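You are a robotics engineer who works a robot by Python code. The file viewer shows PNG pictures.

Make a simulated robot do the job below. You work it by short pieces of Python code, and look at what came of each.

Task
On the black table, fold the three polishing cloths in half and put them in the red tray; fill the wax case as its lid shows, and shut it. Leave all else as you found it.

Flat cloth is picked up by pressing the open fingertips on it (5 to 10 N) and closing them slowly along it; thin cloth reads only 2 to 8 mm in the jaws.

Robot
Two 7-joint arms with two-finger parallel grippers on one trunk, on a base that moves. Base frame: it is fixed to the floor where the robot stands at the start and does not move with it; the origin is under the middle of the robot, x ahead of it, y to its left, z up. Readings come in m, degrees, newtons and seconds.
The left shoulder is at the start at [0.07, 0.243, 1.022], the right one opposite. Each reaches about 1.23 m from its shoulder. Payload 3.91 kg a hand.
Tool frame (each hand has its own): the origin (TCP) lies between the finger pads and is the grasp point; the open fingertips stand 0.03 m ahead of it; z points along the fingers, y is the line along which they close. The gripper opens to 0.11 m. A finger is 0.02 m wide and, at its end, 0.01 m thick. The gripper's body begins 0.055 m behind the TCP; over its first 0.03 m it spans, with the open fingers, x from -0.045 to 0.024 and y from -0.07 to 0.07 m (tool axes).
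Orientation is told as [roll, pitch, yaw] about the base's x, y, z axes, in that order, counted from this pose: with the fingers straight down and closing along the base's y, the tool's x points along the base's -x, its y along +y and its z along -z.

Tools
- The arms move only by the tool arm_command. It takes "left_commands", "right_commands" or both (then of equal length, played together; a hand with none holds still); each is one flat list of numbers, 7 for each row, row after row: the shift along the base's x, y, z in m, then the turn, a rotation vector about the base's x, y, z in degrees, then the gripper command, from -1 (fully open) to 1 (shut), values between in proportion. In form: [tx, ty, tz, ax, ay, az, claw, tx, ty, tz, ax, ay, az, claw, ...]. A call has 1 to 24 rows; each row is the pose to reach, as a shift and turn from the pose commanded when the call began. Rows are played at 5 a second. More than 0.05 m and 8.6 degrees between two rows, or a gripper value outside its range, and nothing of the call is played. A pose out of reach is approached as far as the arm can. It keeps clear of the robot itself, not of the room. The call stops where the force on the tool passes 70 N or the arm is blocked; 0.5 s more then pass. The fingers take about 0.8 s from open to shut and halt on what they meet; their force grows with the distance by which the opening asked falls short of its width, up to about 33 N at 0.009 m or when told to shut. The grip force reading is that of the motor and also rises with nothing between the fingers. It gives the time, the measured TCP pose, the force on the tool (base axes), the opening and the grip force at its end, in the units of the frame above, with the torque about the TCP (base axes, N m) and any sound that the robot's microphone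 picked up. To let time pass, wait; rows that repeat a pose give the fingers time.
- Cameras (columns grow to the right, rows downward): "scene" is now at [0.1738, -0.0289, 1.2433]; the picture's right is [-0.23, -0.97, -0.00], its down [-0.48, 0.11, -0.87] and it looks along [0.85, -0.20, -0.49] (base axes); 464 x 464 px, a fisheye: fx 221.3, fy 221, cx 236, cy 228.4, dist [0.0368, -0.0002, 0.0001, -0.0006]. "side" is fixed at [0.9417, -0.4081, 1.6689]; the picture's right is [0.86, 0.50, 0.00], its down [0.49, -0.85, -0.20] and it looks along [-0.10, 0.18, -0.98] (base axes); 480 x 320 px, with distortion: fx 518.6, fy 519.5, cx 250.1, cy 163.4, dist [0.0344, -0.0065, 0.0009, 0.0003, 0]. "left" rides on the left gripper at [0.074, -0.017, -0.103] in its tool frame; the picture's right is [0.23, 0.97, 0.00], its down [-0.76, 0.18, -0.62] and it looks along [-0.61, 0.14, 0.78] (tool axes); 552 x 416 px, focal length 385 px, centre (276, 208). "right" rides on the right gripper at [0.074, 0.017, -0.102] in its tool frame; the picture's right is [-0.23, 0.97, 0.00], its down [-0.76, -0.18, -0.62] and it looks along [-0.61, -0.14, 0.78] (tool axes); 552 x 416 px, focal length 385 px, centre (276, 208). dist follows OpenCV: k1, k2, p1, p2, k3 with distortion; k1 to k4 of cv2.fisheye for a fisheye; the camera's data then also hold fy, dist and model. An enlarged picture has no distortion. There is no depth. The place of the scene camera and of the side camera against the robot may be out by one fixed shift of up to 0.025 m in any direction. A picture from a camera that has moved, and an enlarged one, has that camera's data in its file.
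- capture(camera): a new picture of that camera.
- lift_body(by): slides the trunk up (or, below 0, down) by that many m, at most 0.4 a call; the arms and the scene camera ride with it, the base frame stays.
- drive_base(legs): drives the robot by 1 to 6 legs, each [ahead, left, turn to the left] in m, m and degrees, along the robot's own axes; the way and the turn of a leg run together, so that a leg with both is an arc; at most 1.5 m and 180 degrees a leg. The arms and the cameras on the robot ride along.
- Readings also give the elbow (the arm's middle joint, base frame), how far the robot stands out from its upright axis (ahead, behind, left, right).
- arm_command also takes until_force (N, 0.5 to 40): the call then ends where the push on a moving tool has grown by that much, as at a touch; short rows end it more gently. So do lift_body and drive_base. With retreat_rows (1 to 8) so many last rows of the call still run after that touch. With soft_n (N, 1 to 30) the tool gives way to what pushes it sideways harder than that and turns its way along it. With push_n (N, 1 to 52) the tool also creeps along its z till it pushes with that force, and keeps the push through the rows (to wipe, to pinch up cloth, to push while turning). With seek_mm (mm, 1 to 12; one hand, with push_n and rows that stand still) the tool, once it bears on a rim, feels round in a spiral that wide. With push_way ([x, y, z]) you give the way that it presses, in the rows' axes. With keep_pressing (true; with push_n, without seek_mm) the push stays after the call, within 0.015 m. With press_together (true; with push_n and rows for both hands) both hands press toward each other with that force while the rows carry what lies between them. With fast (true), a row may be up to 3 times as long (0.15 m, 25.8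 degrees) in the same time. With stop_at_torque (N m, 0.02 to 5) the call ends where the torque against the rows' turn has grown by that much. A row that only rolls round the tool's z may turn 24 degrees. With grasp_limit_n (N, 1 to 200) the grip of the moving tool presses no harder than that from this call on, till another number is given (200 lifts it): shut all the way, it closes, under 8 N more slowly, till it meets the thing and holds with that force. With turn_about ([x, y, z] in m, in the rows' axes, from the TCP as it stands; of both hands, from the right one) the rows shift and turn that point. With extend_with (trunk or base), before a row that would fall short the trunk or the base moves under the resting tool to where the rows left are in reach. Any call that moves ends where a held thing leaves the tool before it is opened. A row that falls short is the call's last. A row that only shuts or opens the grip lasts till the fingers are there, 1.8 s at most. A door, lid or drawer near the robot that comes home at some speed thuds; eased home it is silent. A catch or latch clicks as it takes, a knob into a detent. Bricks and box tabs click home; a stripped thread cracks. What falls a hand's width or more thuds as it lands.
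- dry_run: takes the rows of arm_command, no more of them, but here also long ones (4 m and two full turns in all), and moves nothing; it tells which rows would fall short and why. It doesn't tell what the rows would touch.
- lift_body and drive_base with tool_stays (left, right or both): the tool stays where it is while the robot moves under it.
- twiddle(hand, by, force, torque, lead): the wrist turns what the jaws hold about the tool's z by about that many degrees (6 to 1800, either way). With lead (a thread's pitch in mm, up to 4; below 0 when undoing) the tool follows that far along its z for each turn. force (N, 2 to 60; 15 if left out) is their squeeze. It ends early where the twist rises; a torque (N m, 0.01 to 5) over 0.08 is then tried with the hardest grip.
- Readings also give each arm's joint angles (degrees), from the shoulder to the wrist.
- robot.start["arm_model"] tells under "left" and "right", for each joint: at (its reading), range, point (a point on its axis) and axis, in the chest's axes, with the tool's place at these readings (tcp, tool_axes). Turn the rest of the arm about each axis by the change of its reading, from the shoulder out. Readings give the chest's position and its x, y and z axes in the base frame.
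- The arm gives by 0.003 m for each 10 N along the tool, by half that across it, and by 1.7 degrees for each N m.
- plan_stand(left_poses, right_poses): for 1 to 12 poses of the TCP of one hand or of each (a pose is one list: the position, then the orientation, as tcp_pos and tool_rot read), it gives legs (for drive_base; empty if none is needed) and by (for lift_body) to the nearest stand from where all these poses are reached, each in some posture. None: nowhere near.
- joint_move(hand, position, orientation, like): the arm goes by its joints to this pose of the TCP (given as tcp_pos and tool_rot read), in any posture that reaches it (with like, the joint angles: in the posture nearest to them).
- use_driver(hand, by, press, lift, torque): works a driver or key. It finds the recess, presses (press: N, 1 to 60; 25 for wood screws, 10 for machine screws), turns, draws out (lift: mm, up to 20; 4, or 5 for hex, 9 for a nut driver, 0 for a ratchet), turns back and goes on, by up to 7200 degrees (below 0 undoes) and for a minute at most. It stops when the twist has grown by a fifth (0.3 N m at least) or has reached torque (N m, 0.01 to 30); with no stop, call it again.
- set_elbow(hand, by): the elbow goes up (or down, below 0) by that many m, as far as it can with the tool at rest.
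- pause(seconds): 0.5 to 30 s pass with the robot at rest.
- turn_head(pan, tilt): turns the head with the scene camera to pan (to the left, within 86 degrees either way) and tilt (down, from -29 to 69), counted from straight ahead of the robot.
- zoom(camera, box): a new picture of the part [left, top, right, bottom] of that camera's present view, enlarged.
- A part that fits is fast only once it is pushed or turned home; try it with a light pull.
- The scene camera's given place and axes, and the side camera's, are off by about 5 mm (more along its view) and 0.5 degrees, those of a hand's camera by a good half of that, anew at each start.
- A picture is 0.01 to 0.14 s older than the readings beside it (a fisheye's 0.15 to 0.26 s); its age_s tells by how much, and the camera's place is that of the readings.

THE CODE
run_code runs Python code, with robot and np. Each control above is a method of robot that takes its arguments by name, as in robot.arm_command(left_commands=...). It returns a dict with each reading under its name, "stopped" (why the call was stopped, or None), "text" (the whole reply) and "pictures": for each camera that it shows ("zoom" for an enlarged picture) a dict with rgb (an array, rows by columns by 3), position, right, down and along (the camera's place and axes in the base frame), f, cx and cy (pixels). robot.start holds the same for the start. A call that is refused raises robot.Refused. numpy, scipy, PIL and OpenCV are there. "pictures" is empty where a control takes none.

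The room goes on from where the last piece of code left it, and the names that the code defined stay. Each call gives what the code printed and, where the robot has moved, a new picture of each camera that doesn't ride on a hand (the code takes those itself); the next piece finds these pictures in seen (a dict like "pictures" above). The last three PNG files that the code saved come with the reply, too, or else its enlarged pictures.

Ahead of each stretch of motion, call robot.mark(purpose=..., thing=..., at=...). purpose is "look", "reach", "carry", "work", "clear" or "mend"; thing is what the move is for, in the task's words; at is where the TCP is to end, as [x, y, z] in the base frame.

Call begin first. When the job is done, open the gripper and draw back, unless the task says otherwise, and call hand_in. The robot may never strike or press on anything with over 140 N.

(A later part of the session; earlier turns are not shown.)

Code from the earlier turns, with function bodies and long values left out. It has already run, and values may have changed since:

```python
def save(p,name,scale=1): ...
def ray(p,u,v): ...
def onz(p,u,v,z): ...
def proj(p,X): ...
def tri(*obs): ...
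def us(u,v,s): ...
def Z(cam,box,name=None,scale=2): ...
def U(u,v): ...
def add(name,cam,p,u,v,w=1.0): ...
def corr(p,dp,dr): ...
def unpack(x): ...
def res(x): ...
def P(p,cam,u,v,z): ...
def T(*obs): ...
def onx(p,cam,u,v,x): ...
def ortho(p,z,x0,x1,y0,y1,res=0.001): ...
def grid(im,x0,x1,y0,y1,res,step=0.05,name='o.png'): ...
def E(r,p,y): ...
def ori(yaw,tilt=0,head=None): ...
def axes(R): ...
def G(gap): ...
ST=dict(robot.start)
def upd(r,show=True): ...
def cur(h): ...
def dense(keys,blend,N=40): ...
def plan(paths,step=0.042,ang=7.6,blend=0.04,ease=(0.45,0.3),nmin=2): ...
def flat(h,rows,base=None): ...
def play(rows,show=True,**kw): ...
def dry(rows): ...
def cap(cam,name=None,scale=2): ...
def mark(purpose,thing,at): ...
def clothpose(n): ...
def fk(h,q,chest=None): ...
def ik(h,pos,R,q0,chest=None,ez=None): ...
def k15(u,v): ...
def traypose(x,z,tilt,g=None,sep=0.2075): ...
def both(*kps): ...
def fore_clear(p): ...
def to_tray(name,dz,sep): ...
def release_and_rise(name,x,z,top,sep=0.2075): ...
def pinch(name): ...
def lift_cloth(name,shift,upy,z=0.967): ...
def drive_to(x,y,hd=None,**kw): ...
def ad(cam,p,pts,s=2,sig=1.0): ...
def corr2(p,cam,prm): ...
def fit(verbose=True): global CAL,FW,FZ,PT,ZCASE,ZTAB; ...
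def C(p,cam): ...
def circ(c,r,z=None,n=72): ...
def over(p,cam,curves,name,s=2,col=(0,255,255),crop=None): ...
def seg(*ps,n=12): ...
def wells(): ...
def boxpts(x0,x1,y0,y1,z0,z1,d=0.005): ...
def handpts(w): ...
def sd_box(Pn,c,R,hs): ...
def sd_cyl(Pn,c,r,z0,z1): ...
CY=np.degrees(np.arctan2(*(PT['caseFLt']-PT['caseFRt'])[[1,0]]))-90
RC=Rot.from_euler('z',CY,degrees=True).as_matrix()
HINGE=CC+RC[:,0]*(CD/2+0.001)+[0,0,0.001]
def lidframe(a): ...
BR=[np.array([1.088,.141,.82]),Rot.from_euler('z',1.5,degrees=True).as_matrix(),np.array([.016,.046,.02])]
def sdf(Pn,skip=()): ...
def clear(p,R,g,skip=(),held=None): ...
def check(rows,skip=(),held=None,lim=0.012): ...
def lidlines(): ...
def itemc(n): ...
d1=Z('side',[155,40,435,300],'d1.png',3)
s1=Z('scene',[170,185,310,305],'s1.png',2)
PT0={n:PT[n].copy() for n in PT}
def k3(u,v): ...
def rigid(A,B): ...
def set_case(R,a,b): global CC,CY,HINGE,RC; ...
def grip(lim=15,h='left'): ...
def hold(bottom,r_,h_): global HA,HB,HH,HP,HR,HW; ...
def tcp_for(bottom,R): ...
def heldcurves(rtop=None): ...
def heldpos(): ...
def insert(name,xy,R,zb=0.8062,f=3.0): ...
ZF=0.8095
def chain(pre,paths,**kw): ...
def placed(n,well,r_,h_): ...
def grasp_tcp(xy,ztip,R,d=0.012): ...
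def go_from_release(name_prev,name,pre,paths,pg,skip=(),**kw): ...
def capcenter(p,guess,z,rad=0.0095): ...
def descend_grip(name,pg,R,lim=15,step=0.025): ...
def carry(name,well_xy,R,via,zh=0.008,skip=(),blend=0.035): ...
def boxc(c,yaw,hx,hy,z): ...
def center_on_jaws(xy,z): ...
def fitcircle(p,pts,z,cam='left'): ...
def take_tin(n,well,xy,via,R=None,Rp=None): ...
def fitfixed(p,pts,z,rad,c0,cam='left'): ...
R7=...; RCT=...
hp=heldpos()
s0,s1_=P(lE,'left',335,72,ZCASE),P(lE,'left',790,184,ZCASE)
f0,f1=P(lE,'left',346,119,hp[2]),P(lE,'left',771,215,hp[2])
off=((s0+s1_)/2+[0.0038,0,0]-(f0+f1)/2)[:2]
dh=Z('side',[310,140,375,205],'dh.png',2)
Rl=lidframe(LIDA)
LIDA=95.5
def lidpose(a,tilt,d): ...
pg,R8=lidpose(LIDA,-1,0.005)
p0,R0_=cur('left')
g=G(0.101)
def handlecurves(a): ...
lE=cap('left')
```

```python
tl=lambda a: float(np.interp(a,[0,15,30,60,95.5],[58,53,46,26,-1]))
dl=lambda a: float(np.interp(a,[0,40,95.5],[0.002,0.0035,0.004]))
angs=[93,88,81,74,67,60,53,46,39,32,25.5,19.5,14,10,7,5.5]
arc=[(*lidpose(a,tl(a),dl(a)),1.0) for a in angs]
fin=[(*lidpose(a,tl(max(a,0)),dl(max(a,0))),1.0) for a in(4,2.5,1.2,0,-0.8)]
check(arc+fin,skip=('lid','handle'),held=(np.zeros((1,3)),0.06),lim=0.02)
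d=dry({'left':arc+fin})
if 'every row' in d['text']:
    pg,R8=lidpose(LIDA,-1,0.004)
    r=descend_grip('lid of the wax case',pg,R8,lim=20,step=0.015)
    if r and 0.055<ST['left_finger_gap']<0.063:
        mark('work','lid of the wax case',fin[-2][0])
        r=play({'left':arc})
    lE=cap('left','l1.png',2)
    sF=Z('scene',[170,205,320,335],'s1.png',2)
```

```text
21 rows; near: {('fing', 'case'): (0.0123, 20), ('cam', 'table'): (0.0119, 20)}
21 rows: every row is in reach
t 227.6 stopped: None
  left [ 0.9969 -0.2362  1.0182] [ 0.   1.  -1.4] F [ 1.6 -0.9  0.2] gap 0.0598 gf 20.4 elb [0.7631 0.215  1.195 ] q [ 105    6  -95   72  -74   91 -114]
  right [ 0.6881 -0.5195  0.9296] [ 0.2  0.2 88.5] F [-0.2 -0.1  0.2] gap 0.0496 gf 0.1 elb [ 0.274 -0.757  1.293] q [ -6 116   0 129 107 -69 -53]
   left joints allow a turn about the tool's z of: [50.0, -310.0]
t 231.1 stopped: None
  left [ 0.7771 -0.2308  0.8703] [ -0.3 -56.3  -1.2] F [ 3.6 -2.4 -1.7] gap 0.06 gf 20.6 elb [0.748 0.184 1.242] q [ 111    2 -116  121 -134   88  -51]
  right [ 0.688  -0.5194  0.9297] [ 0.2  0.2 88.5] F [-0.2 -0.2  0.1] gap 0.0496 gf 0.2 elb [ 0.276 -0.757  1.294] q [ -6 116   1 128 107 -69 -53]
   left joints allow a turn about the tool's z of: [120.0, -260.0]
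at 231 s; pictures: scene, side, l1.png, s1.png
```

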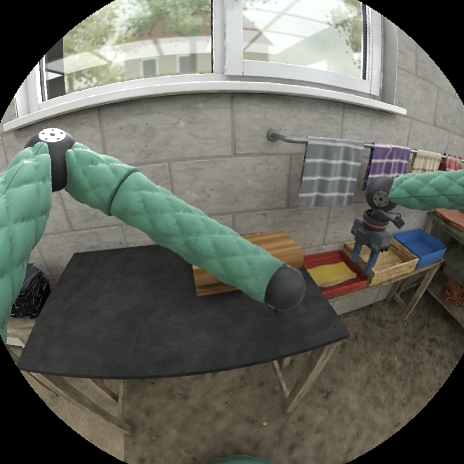

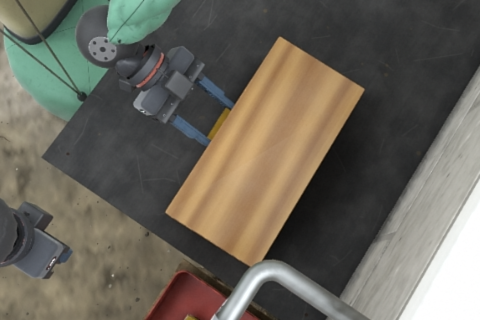

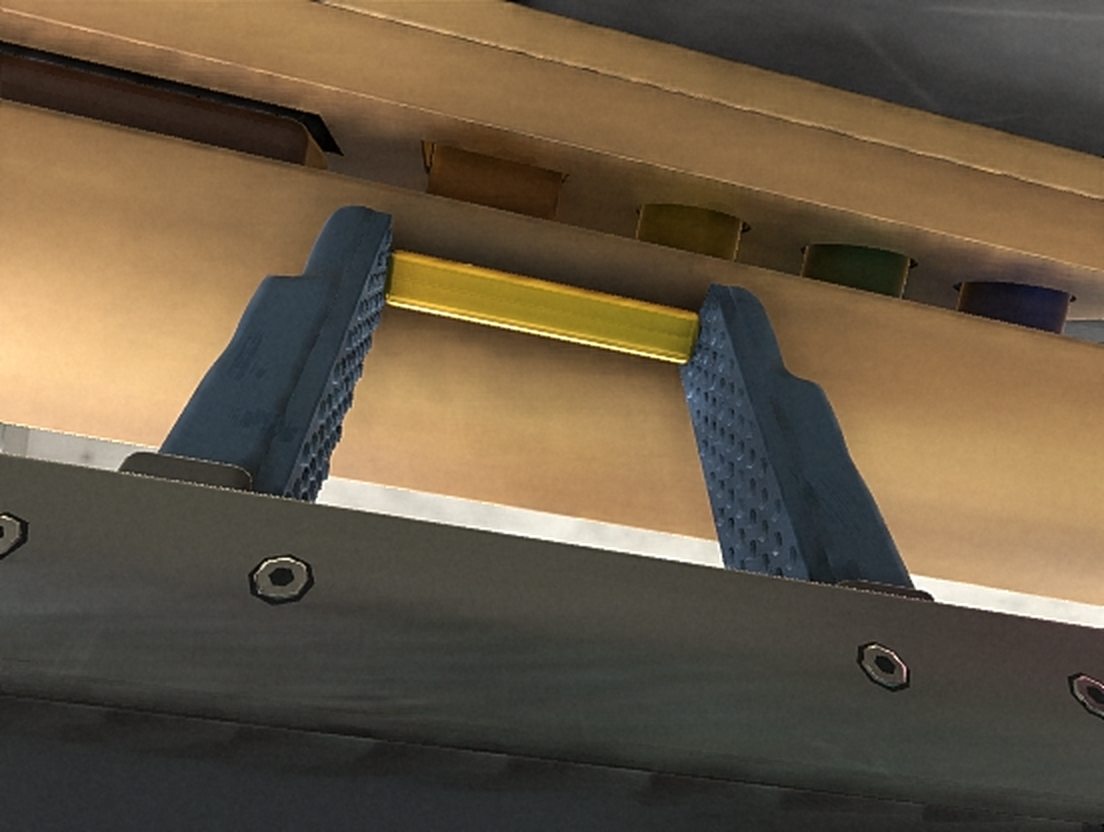

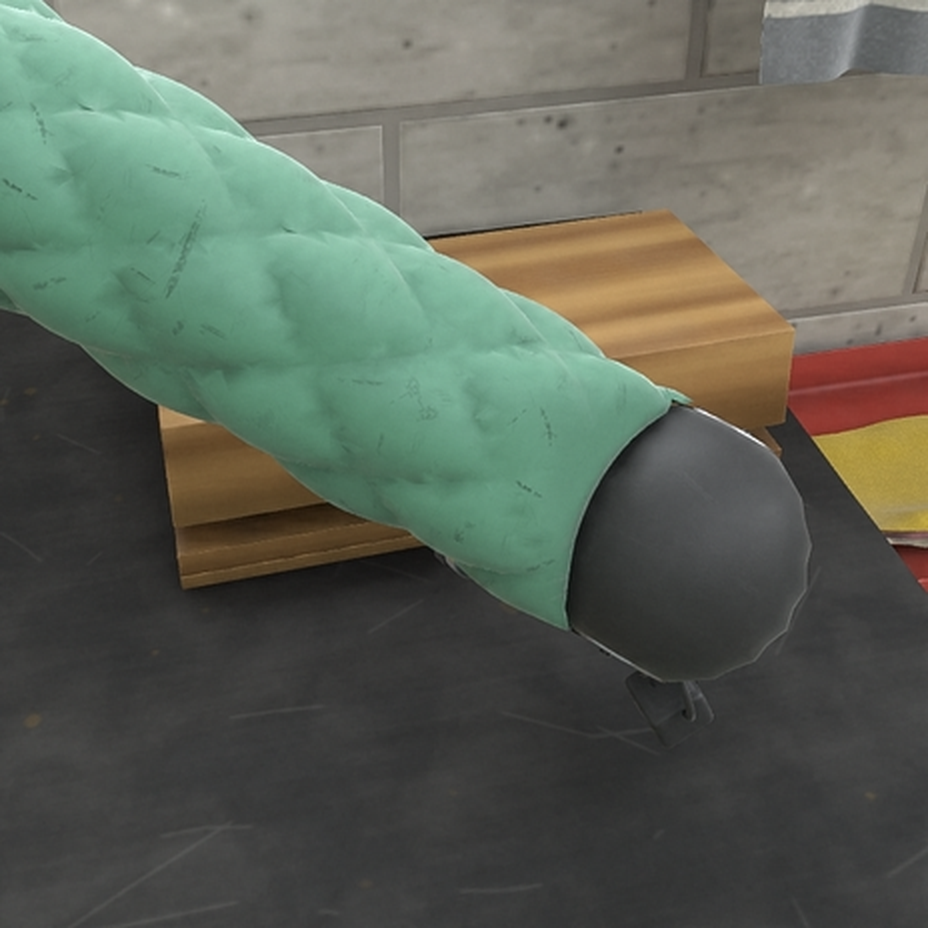

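```python
mark('work','lid of the wax case',fin[-1][0])
r=play({'left':fin},until_force=7)
print(r['text'])
lE=cap('left','l1.png',2)
```

```text
t 232.3 stopped: None
  left [ 0.7734 -0.2309  0.8545] [ -0.3 -58.   -1.1] F [ 6.2 -2.   3.5] gap 0.06 gf 20.3 elb [0.75  0.172 1.232] q [ 110    0 -118  121 -136   90  -49]
  right [ 0.688  -0.5194  0.9298] [ 0.2  0.2 88.5] F [ 0.3 -0.3  0.1] gap 0.0496 gf 0.0 elb [ 0.276 -0.757  1.294] q [ -6 116   1 128 107 -69 -53]
   left joints allow a turn about the tool's z of: [110.0, -250.0]
time: 232.3
left_tcp_pos: [0.7734, -0.2309, 0.8545]
left_tool_rot: [-0.3, -58.0, -1.1]
left_ft_force: [6.2, -2.0, 3.5]
left_wrist_torque: [0.1, -0.2, 0.18]
left_finger_gap: 0.06
left_grasp_force: 20.3
left_joint angles: [110.4, 0.5, -117.7, 120.9, -136.1, 89.9, -49.3]
left_elbow: [0.75, 0.172, 1.232]
right_tcp_pos: [0.688, -0.5194, 0.9298]
right_tool_rot: [0.2, 0.2, 88.5]
right_ft_force: [0.3, -0.3, 0.1]
right_wrist_torque: [0.04, 0.04, 0.0]
right_finger_gap: 0.0496
right_grasp_force: 0.0
right_joint angles: [-6.5, 116.2, 0.7, 128.5, 106.8, -69.3, -52.9]
right_elbow: [0.276, -0.757, 1.294]
left joints allow a turn about the tool's z of: [110.0, -250.0]
trunk travel left (down, up): [-0.505, 0.435]
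robot x, y, heading: [0.1614, -0.0223, -1.5]
stands out: [0.68, 0.27, 0.32, 0.83]
chest position: [0.1697, -0.0315, 1.0592]
chest axes: [[0.9996, -0.0275, -0.0079], [0.0275, 0.9996, 0.0048], [0.0078, -0.0051, 1.0]]
head pan, tilt: [-13.1, 29.0]
at 232 s; pictures: scene, side, l1.png
```

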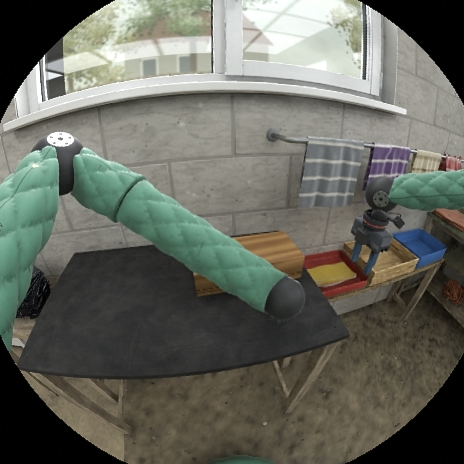

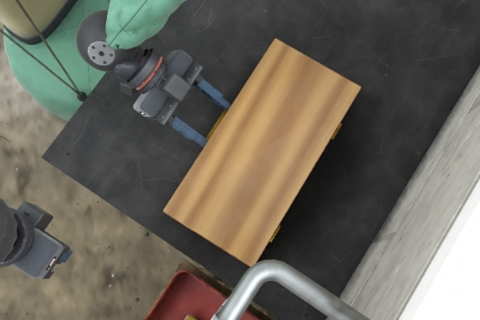

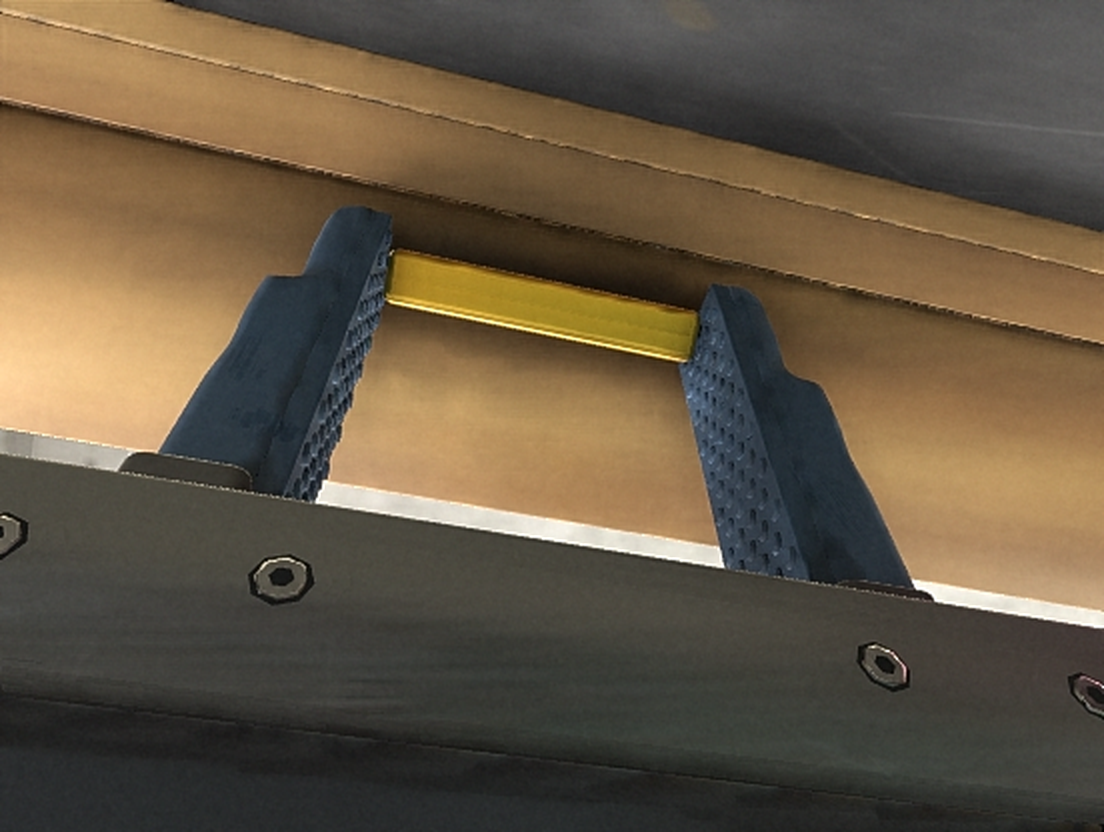

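```python
p0,R0_=cur('left')
mark('mend','wax case',p0+RC[:,0]*0.031)
rows={'left':[(p0+RC[:,0]*s,R0_,1.0) for s in(0.005,0.012,0.019,0.026,0.031)]}
r=play(rows,until_force=28)
lE=cap('left','l1.png',2)
```

```text
t 234.1 stopped: None
  left [ 0.7983 -0.2317  0.8537] [ -0.1 -57.5  -1.3] F [-9.7 -3.3  1.9] gap 0.06 gf 20.7 elb [0.752 0.181 1.231] q [ 110    2 -118  118 -136   87  -52]
  right [ 0.688  -0.5195  0.9297] [ 0.2  0.2 88.5] F [ 0.1 -0.2 -0.2] gap 0.0496 gf 0.1 elb [ 0.277 -0.757  1.294] q [ -7 116   1 128 107 -69 -53]
   left joints allow a turn about the tool's z of: [110.0, -260.0]
at 234 s; pictures: scene, side, l1.png
```

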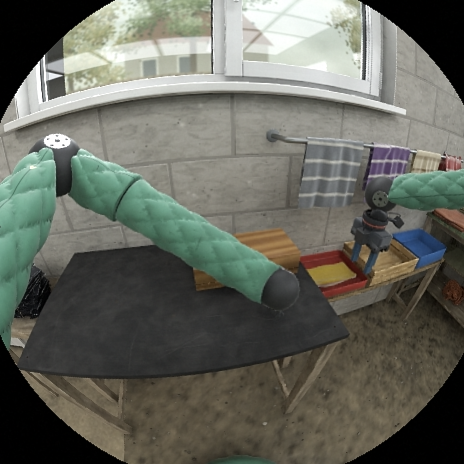

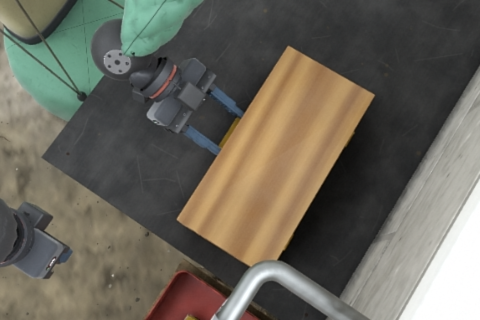

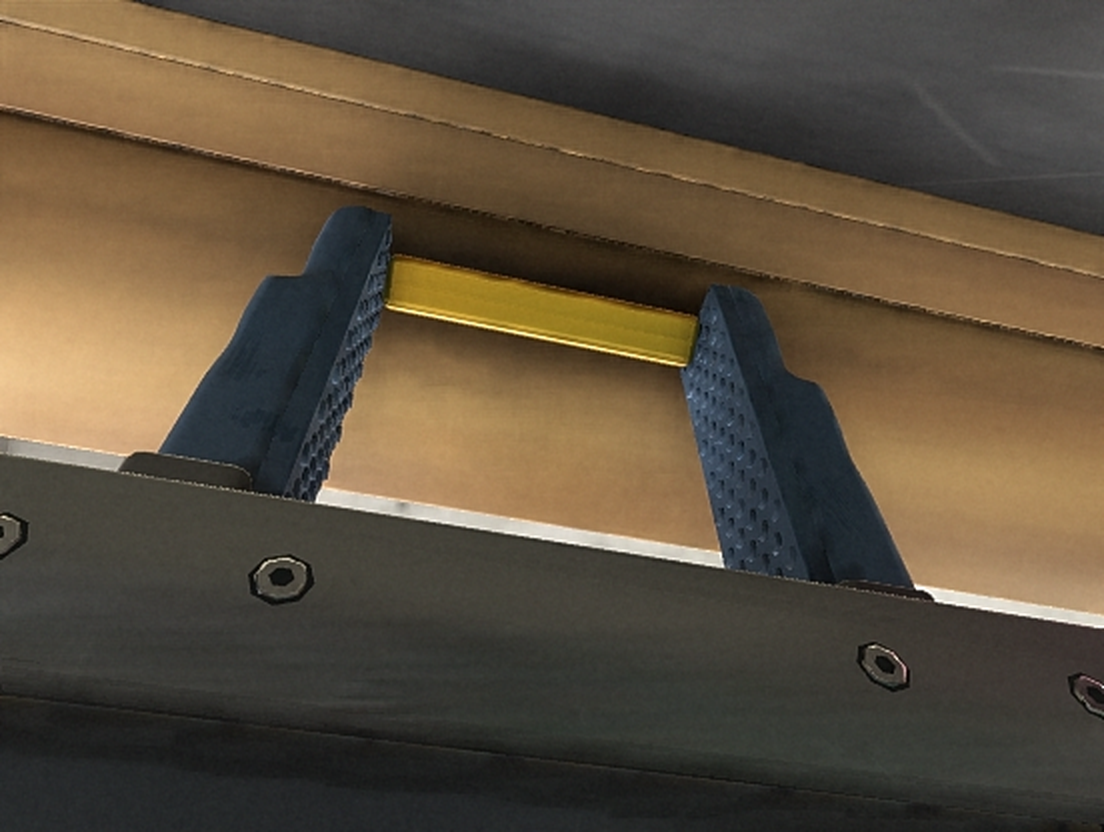

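```python
p0,R0_=cur('left'); g=G(0.075); zt_=axes(R0_)[:,2]
endp=np.array([0.68,-0.10,0.98])
mark('clear','lid of the wax case',endp)
pre=[(p0+[-0.003,0,0.0005],R0_,g)]
r=play({'left':pre},show=False); print(ST['left_finger_gap'],ST['left_ft_force'])
pr,Rr=cur('right')
rows=plan({'left':[(p0+[-0.045,0.004,0.03],ori(CY,54),G(0.085)),(endp,ori(CY,25),-1.0)],'right':[(pr,Rr,G(0.07)),(pr,Rr,-1.0)]},blend=0.03)
d=dry(rows)
if 'every row' in d['text']: r=play(rows)
sF=Z('scene',[185,205,315,315],'s1.png',2)
sT=Z('scene',[285,235,385,315],'s2.png',2)
dF=Z('side',[150,30,420,300],'d1.png',2)
```

```text
0.0748 [-3.0, -1.6, -0.3]
8 rows: every row is in reach
t 237.4 stopped: None
  left [ 0.681  -0.1002  0.9797] [  0.4 -25.   -1.3] F [-0.4 -0.9  0.1] gap 0.108 gf 0.1 elb [0.705 0.375 1.285] q [ 117   22 -100  133  -96   82  -68]
  right [ 0.6874 -0.5186  0.9301] [ 0.1  0.1 88.5] F [-0.1  0.   0.2] gap 0.1084 gf 0.0 elb [ 0.275 -0.758  1.292] q [ -6 116   1 128 107 -69 -53]
   left joints allow a turn about the tool's z of: [100.0, -240.0] | right joints allow a turn about the tool's z of: [240.0, -120.0]
at 237 s; pictures: scene, side, s1.png, s2.png, d1.png
```

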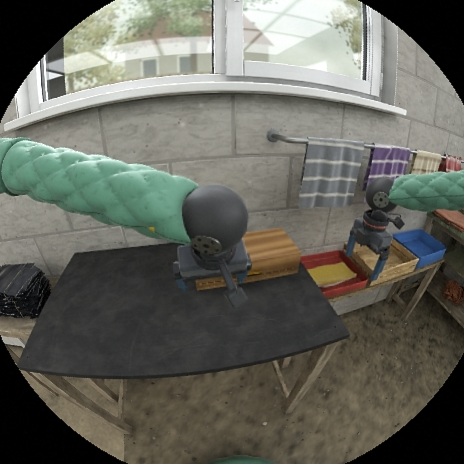

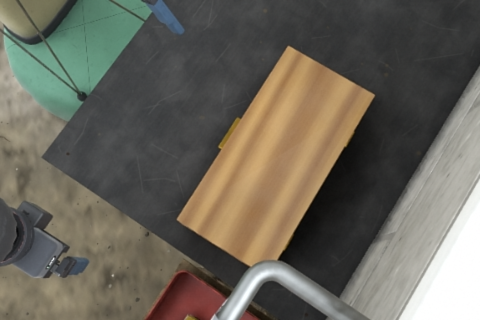

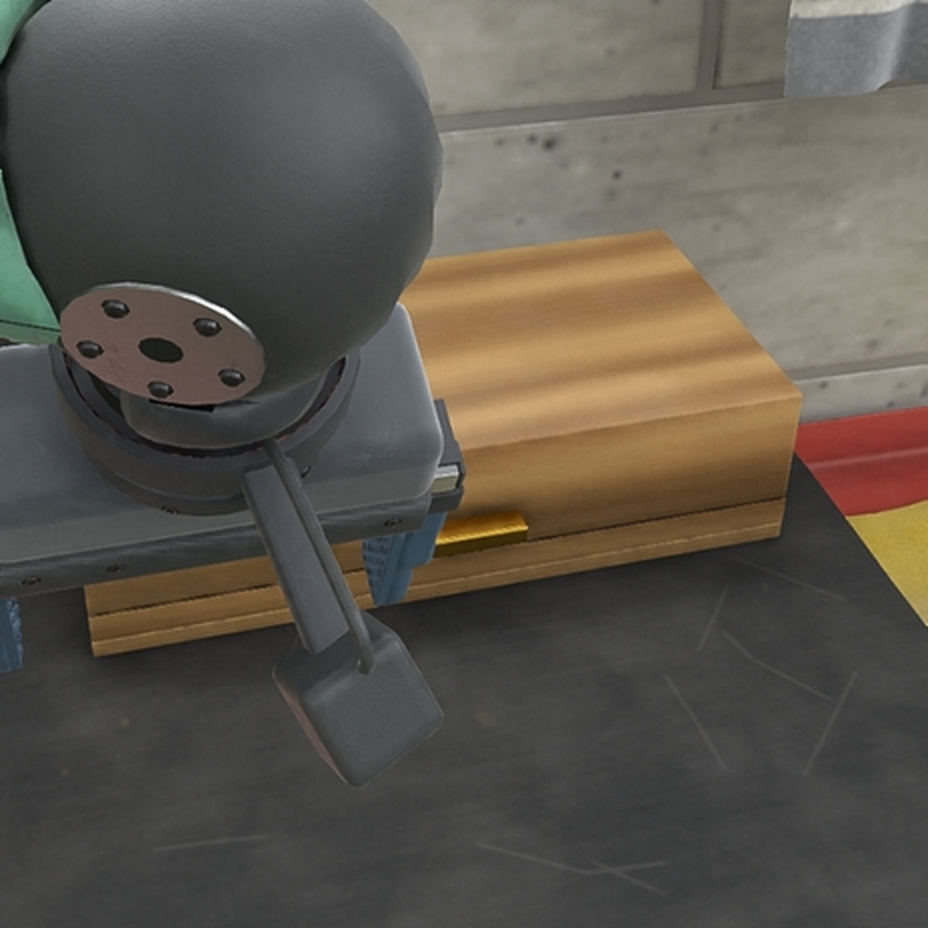

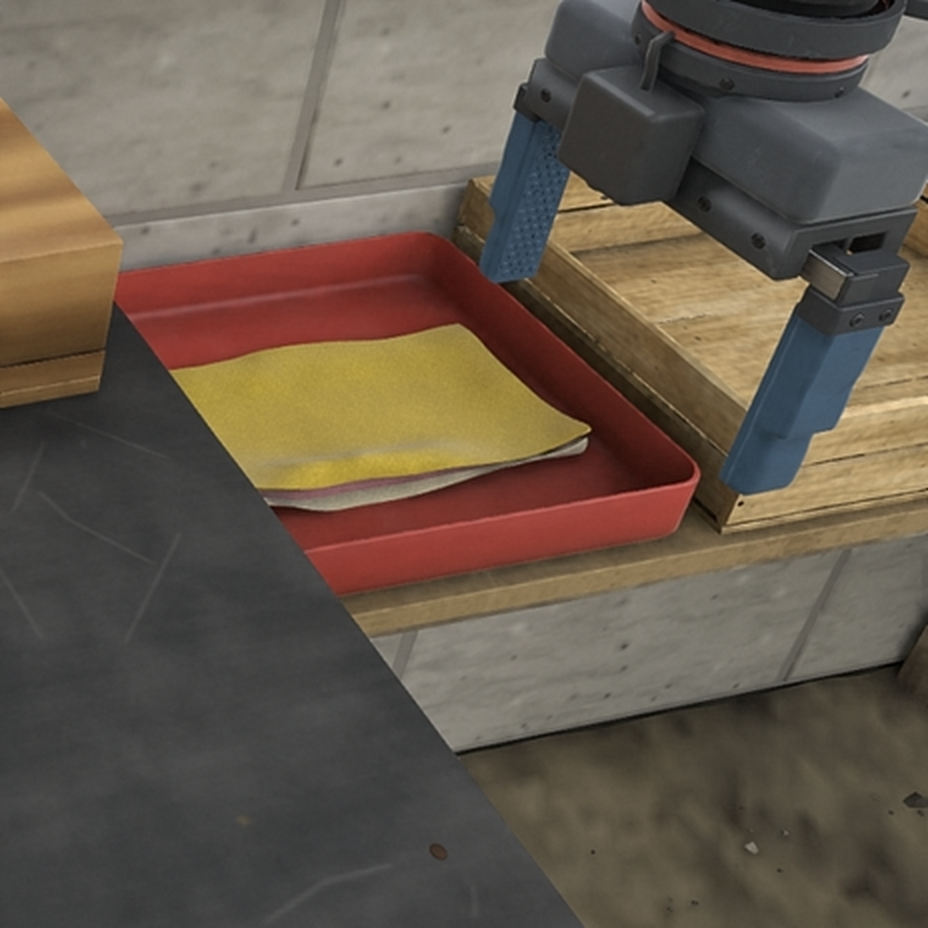

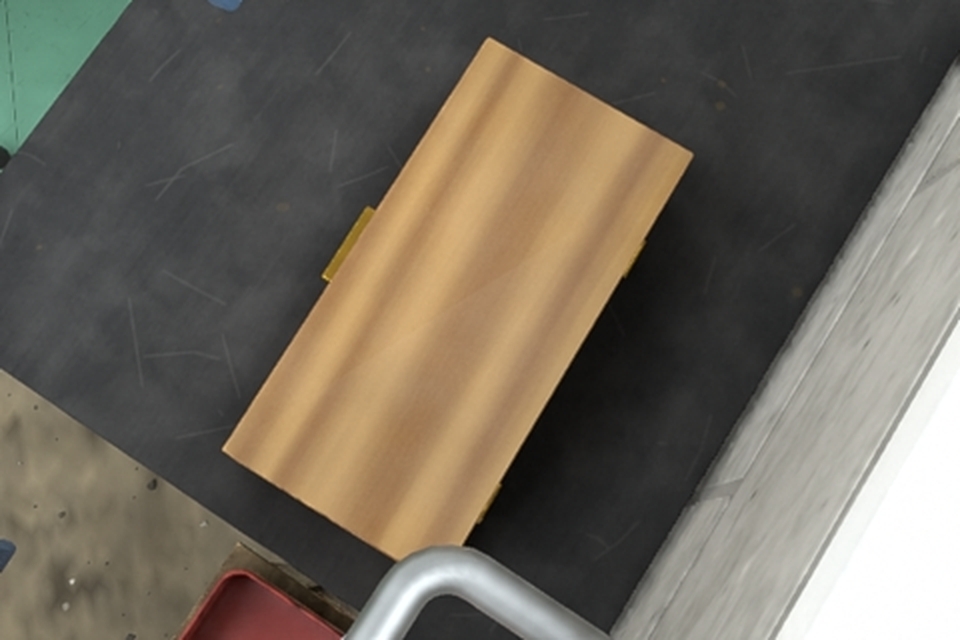

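```python
fl,fr=P(dF,'side',489,37,0.885),P(dF,'side',222,450,0.885)
print('now',fl,fr,'at start',PT0['caseFLt'],PT0['caseFRt'],'shift',((fl+fr)-(PT0['caseFLt']+PT0['caseFRt']))[:2]/2)
print(P(sF,'scene',96,657,ZTAB),P(sF,'scene',780,537,ZTAB))
lE=cap('left','l1.png',2)
```

```text
now [ 0.8318 -0.067   0.885 ] [ 0.8222 -0.399   0.885 ] at start [ 0.8703 -0.0657  0.8245] [ 0.8599 -0.3958  0.8245] shift [-0.0381 -0.0023]
[ 0.8325 -0.0684  0.8008] [ 0.8239 -0.3982  0.8008]
at 237 s; pictures: l1.png
```

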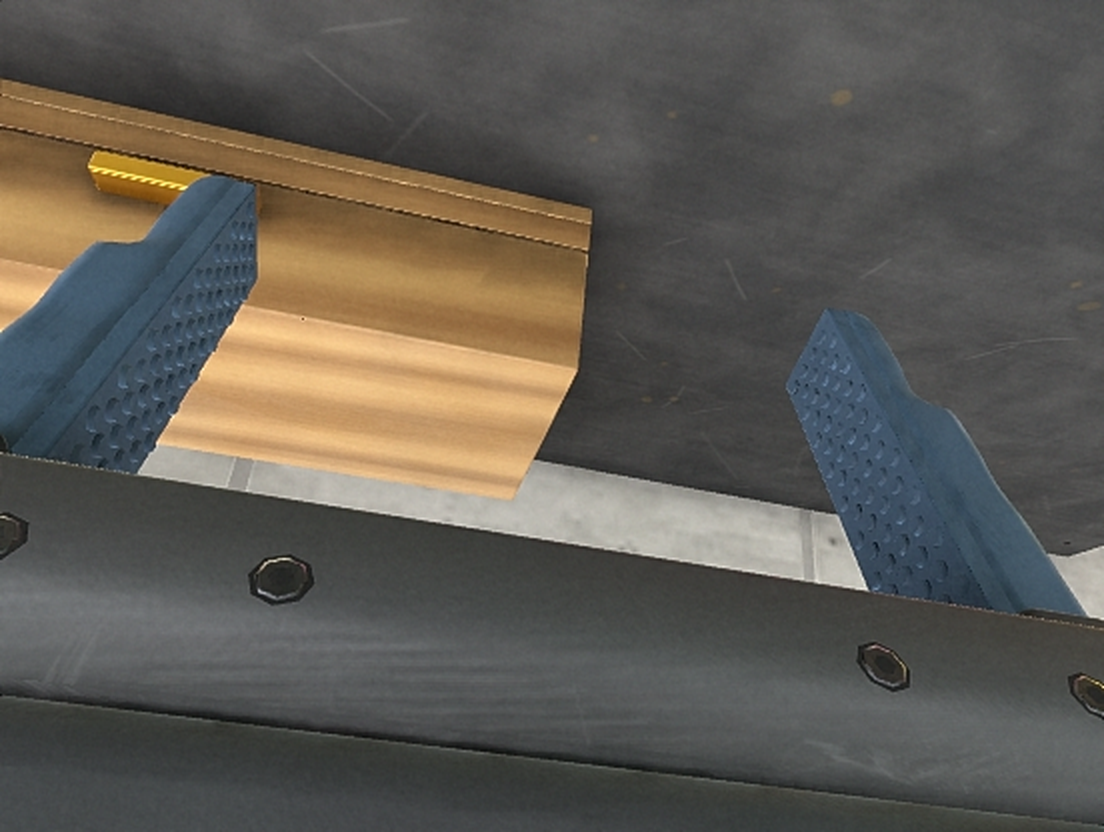

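Request:
hand_in()

```text
Handed in.
```

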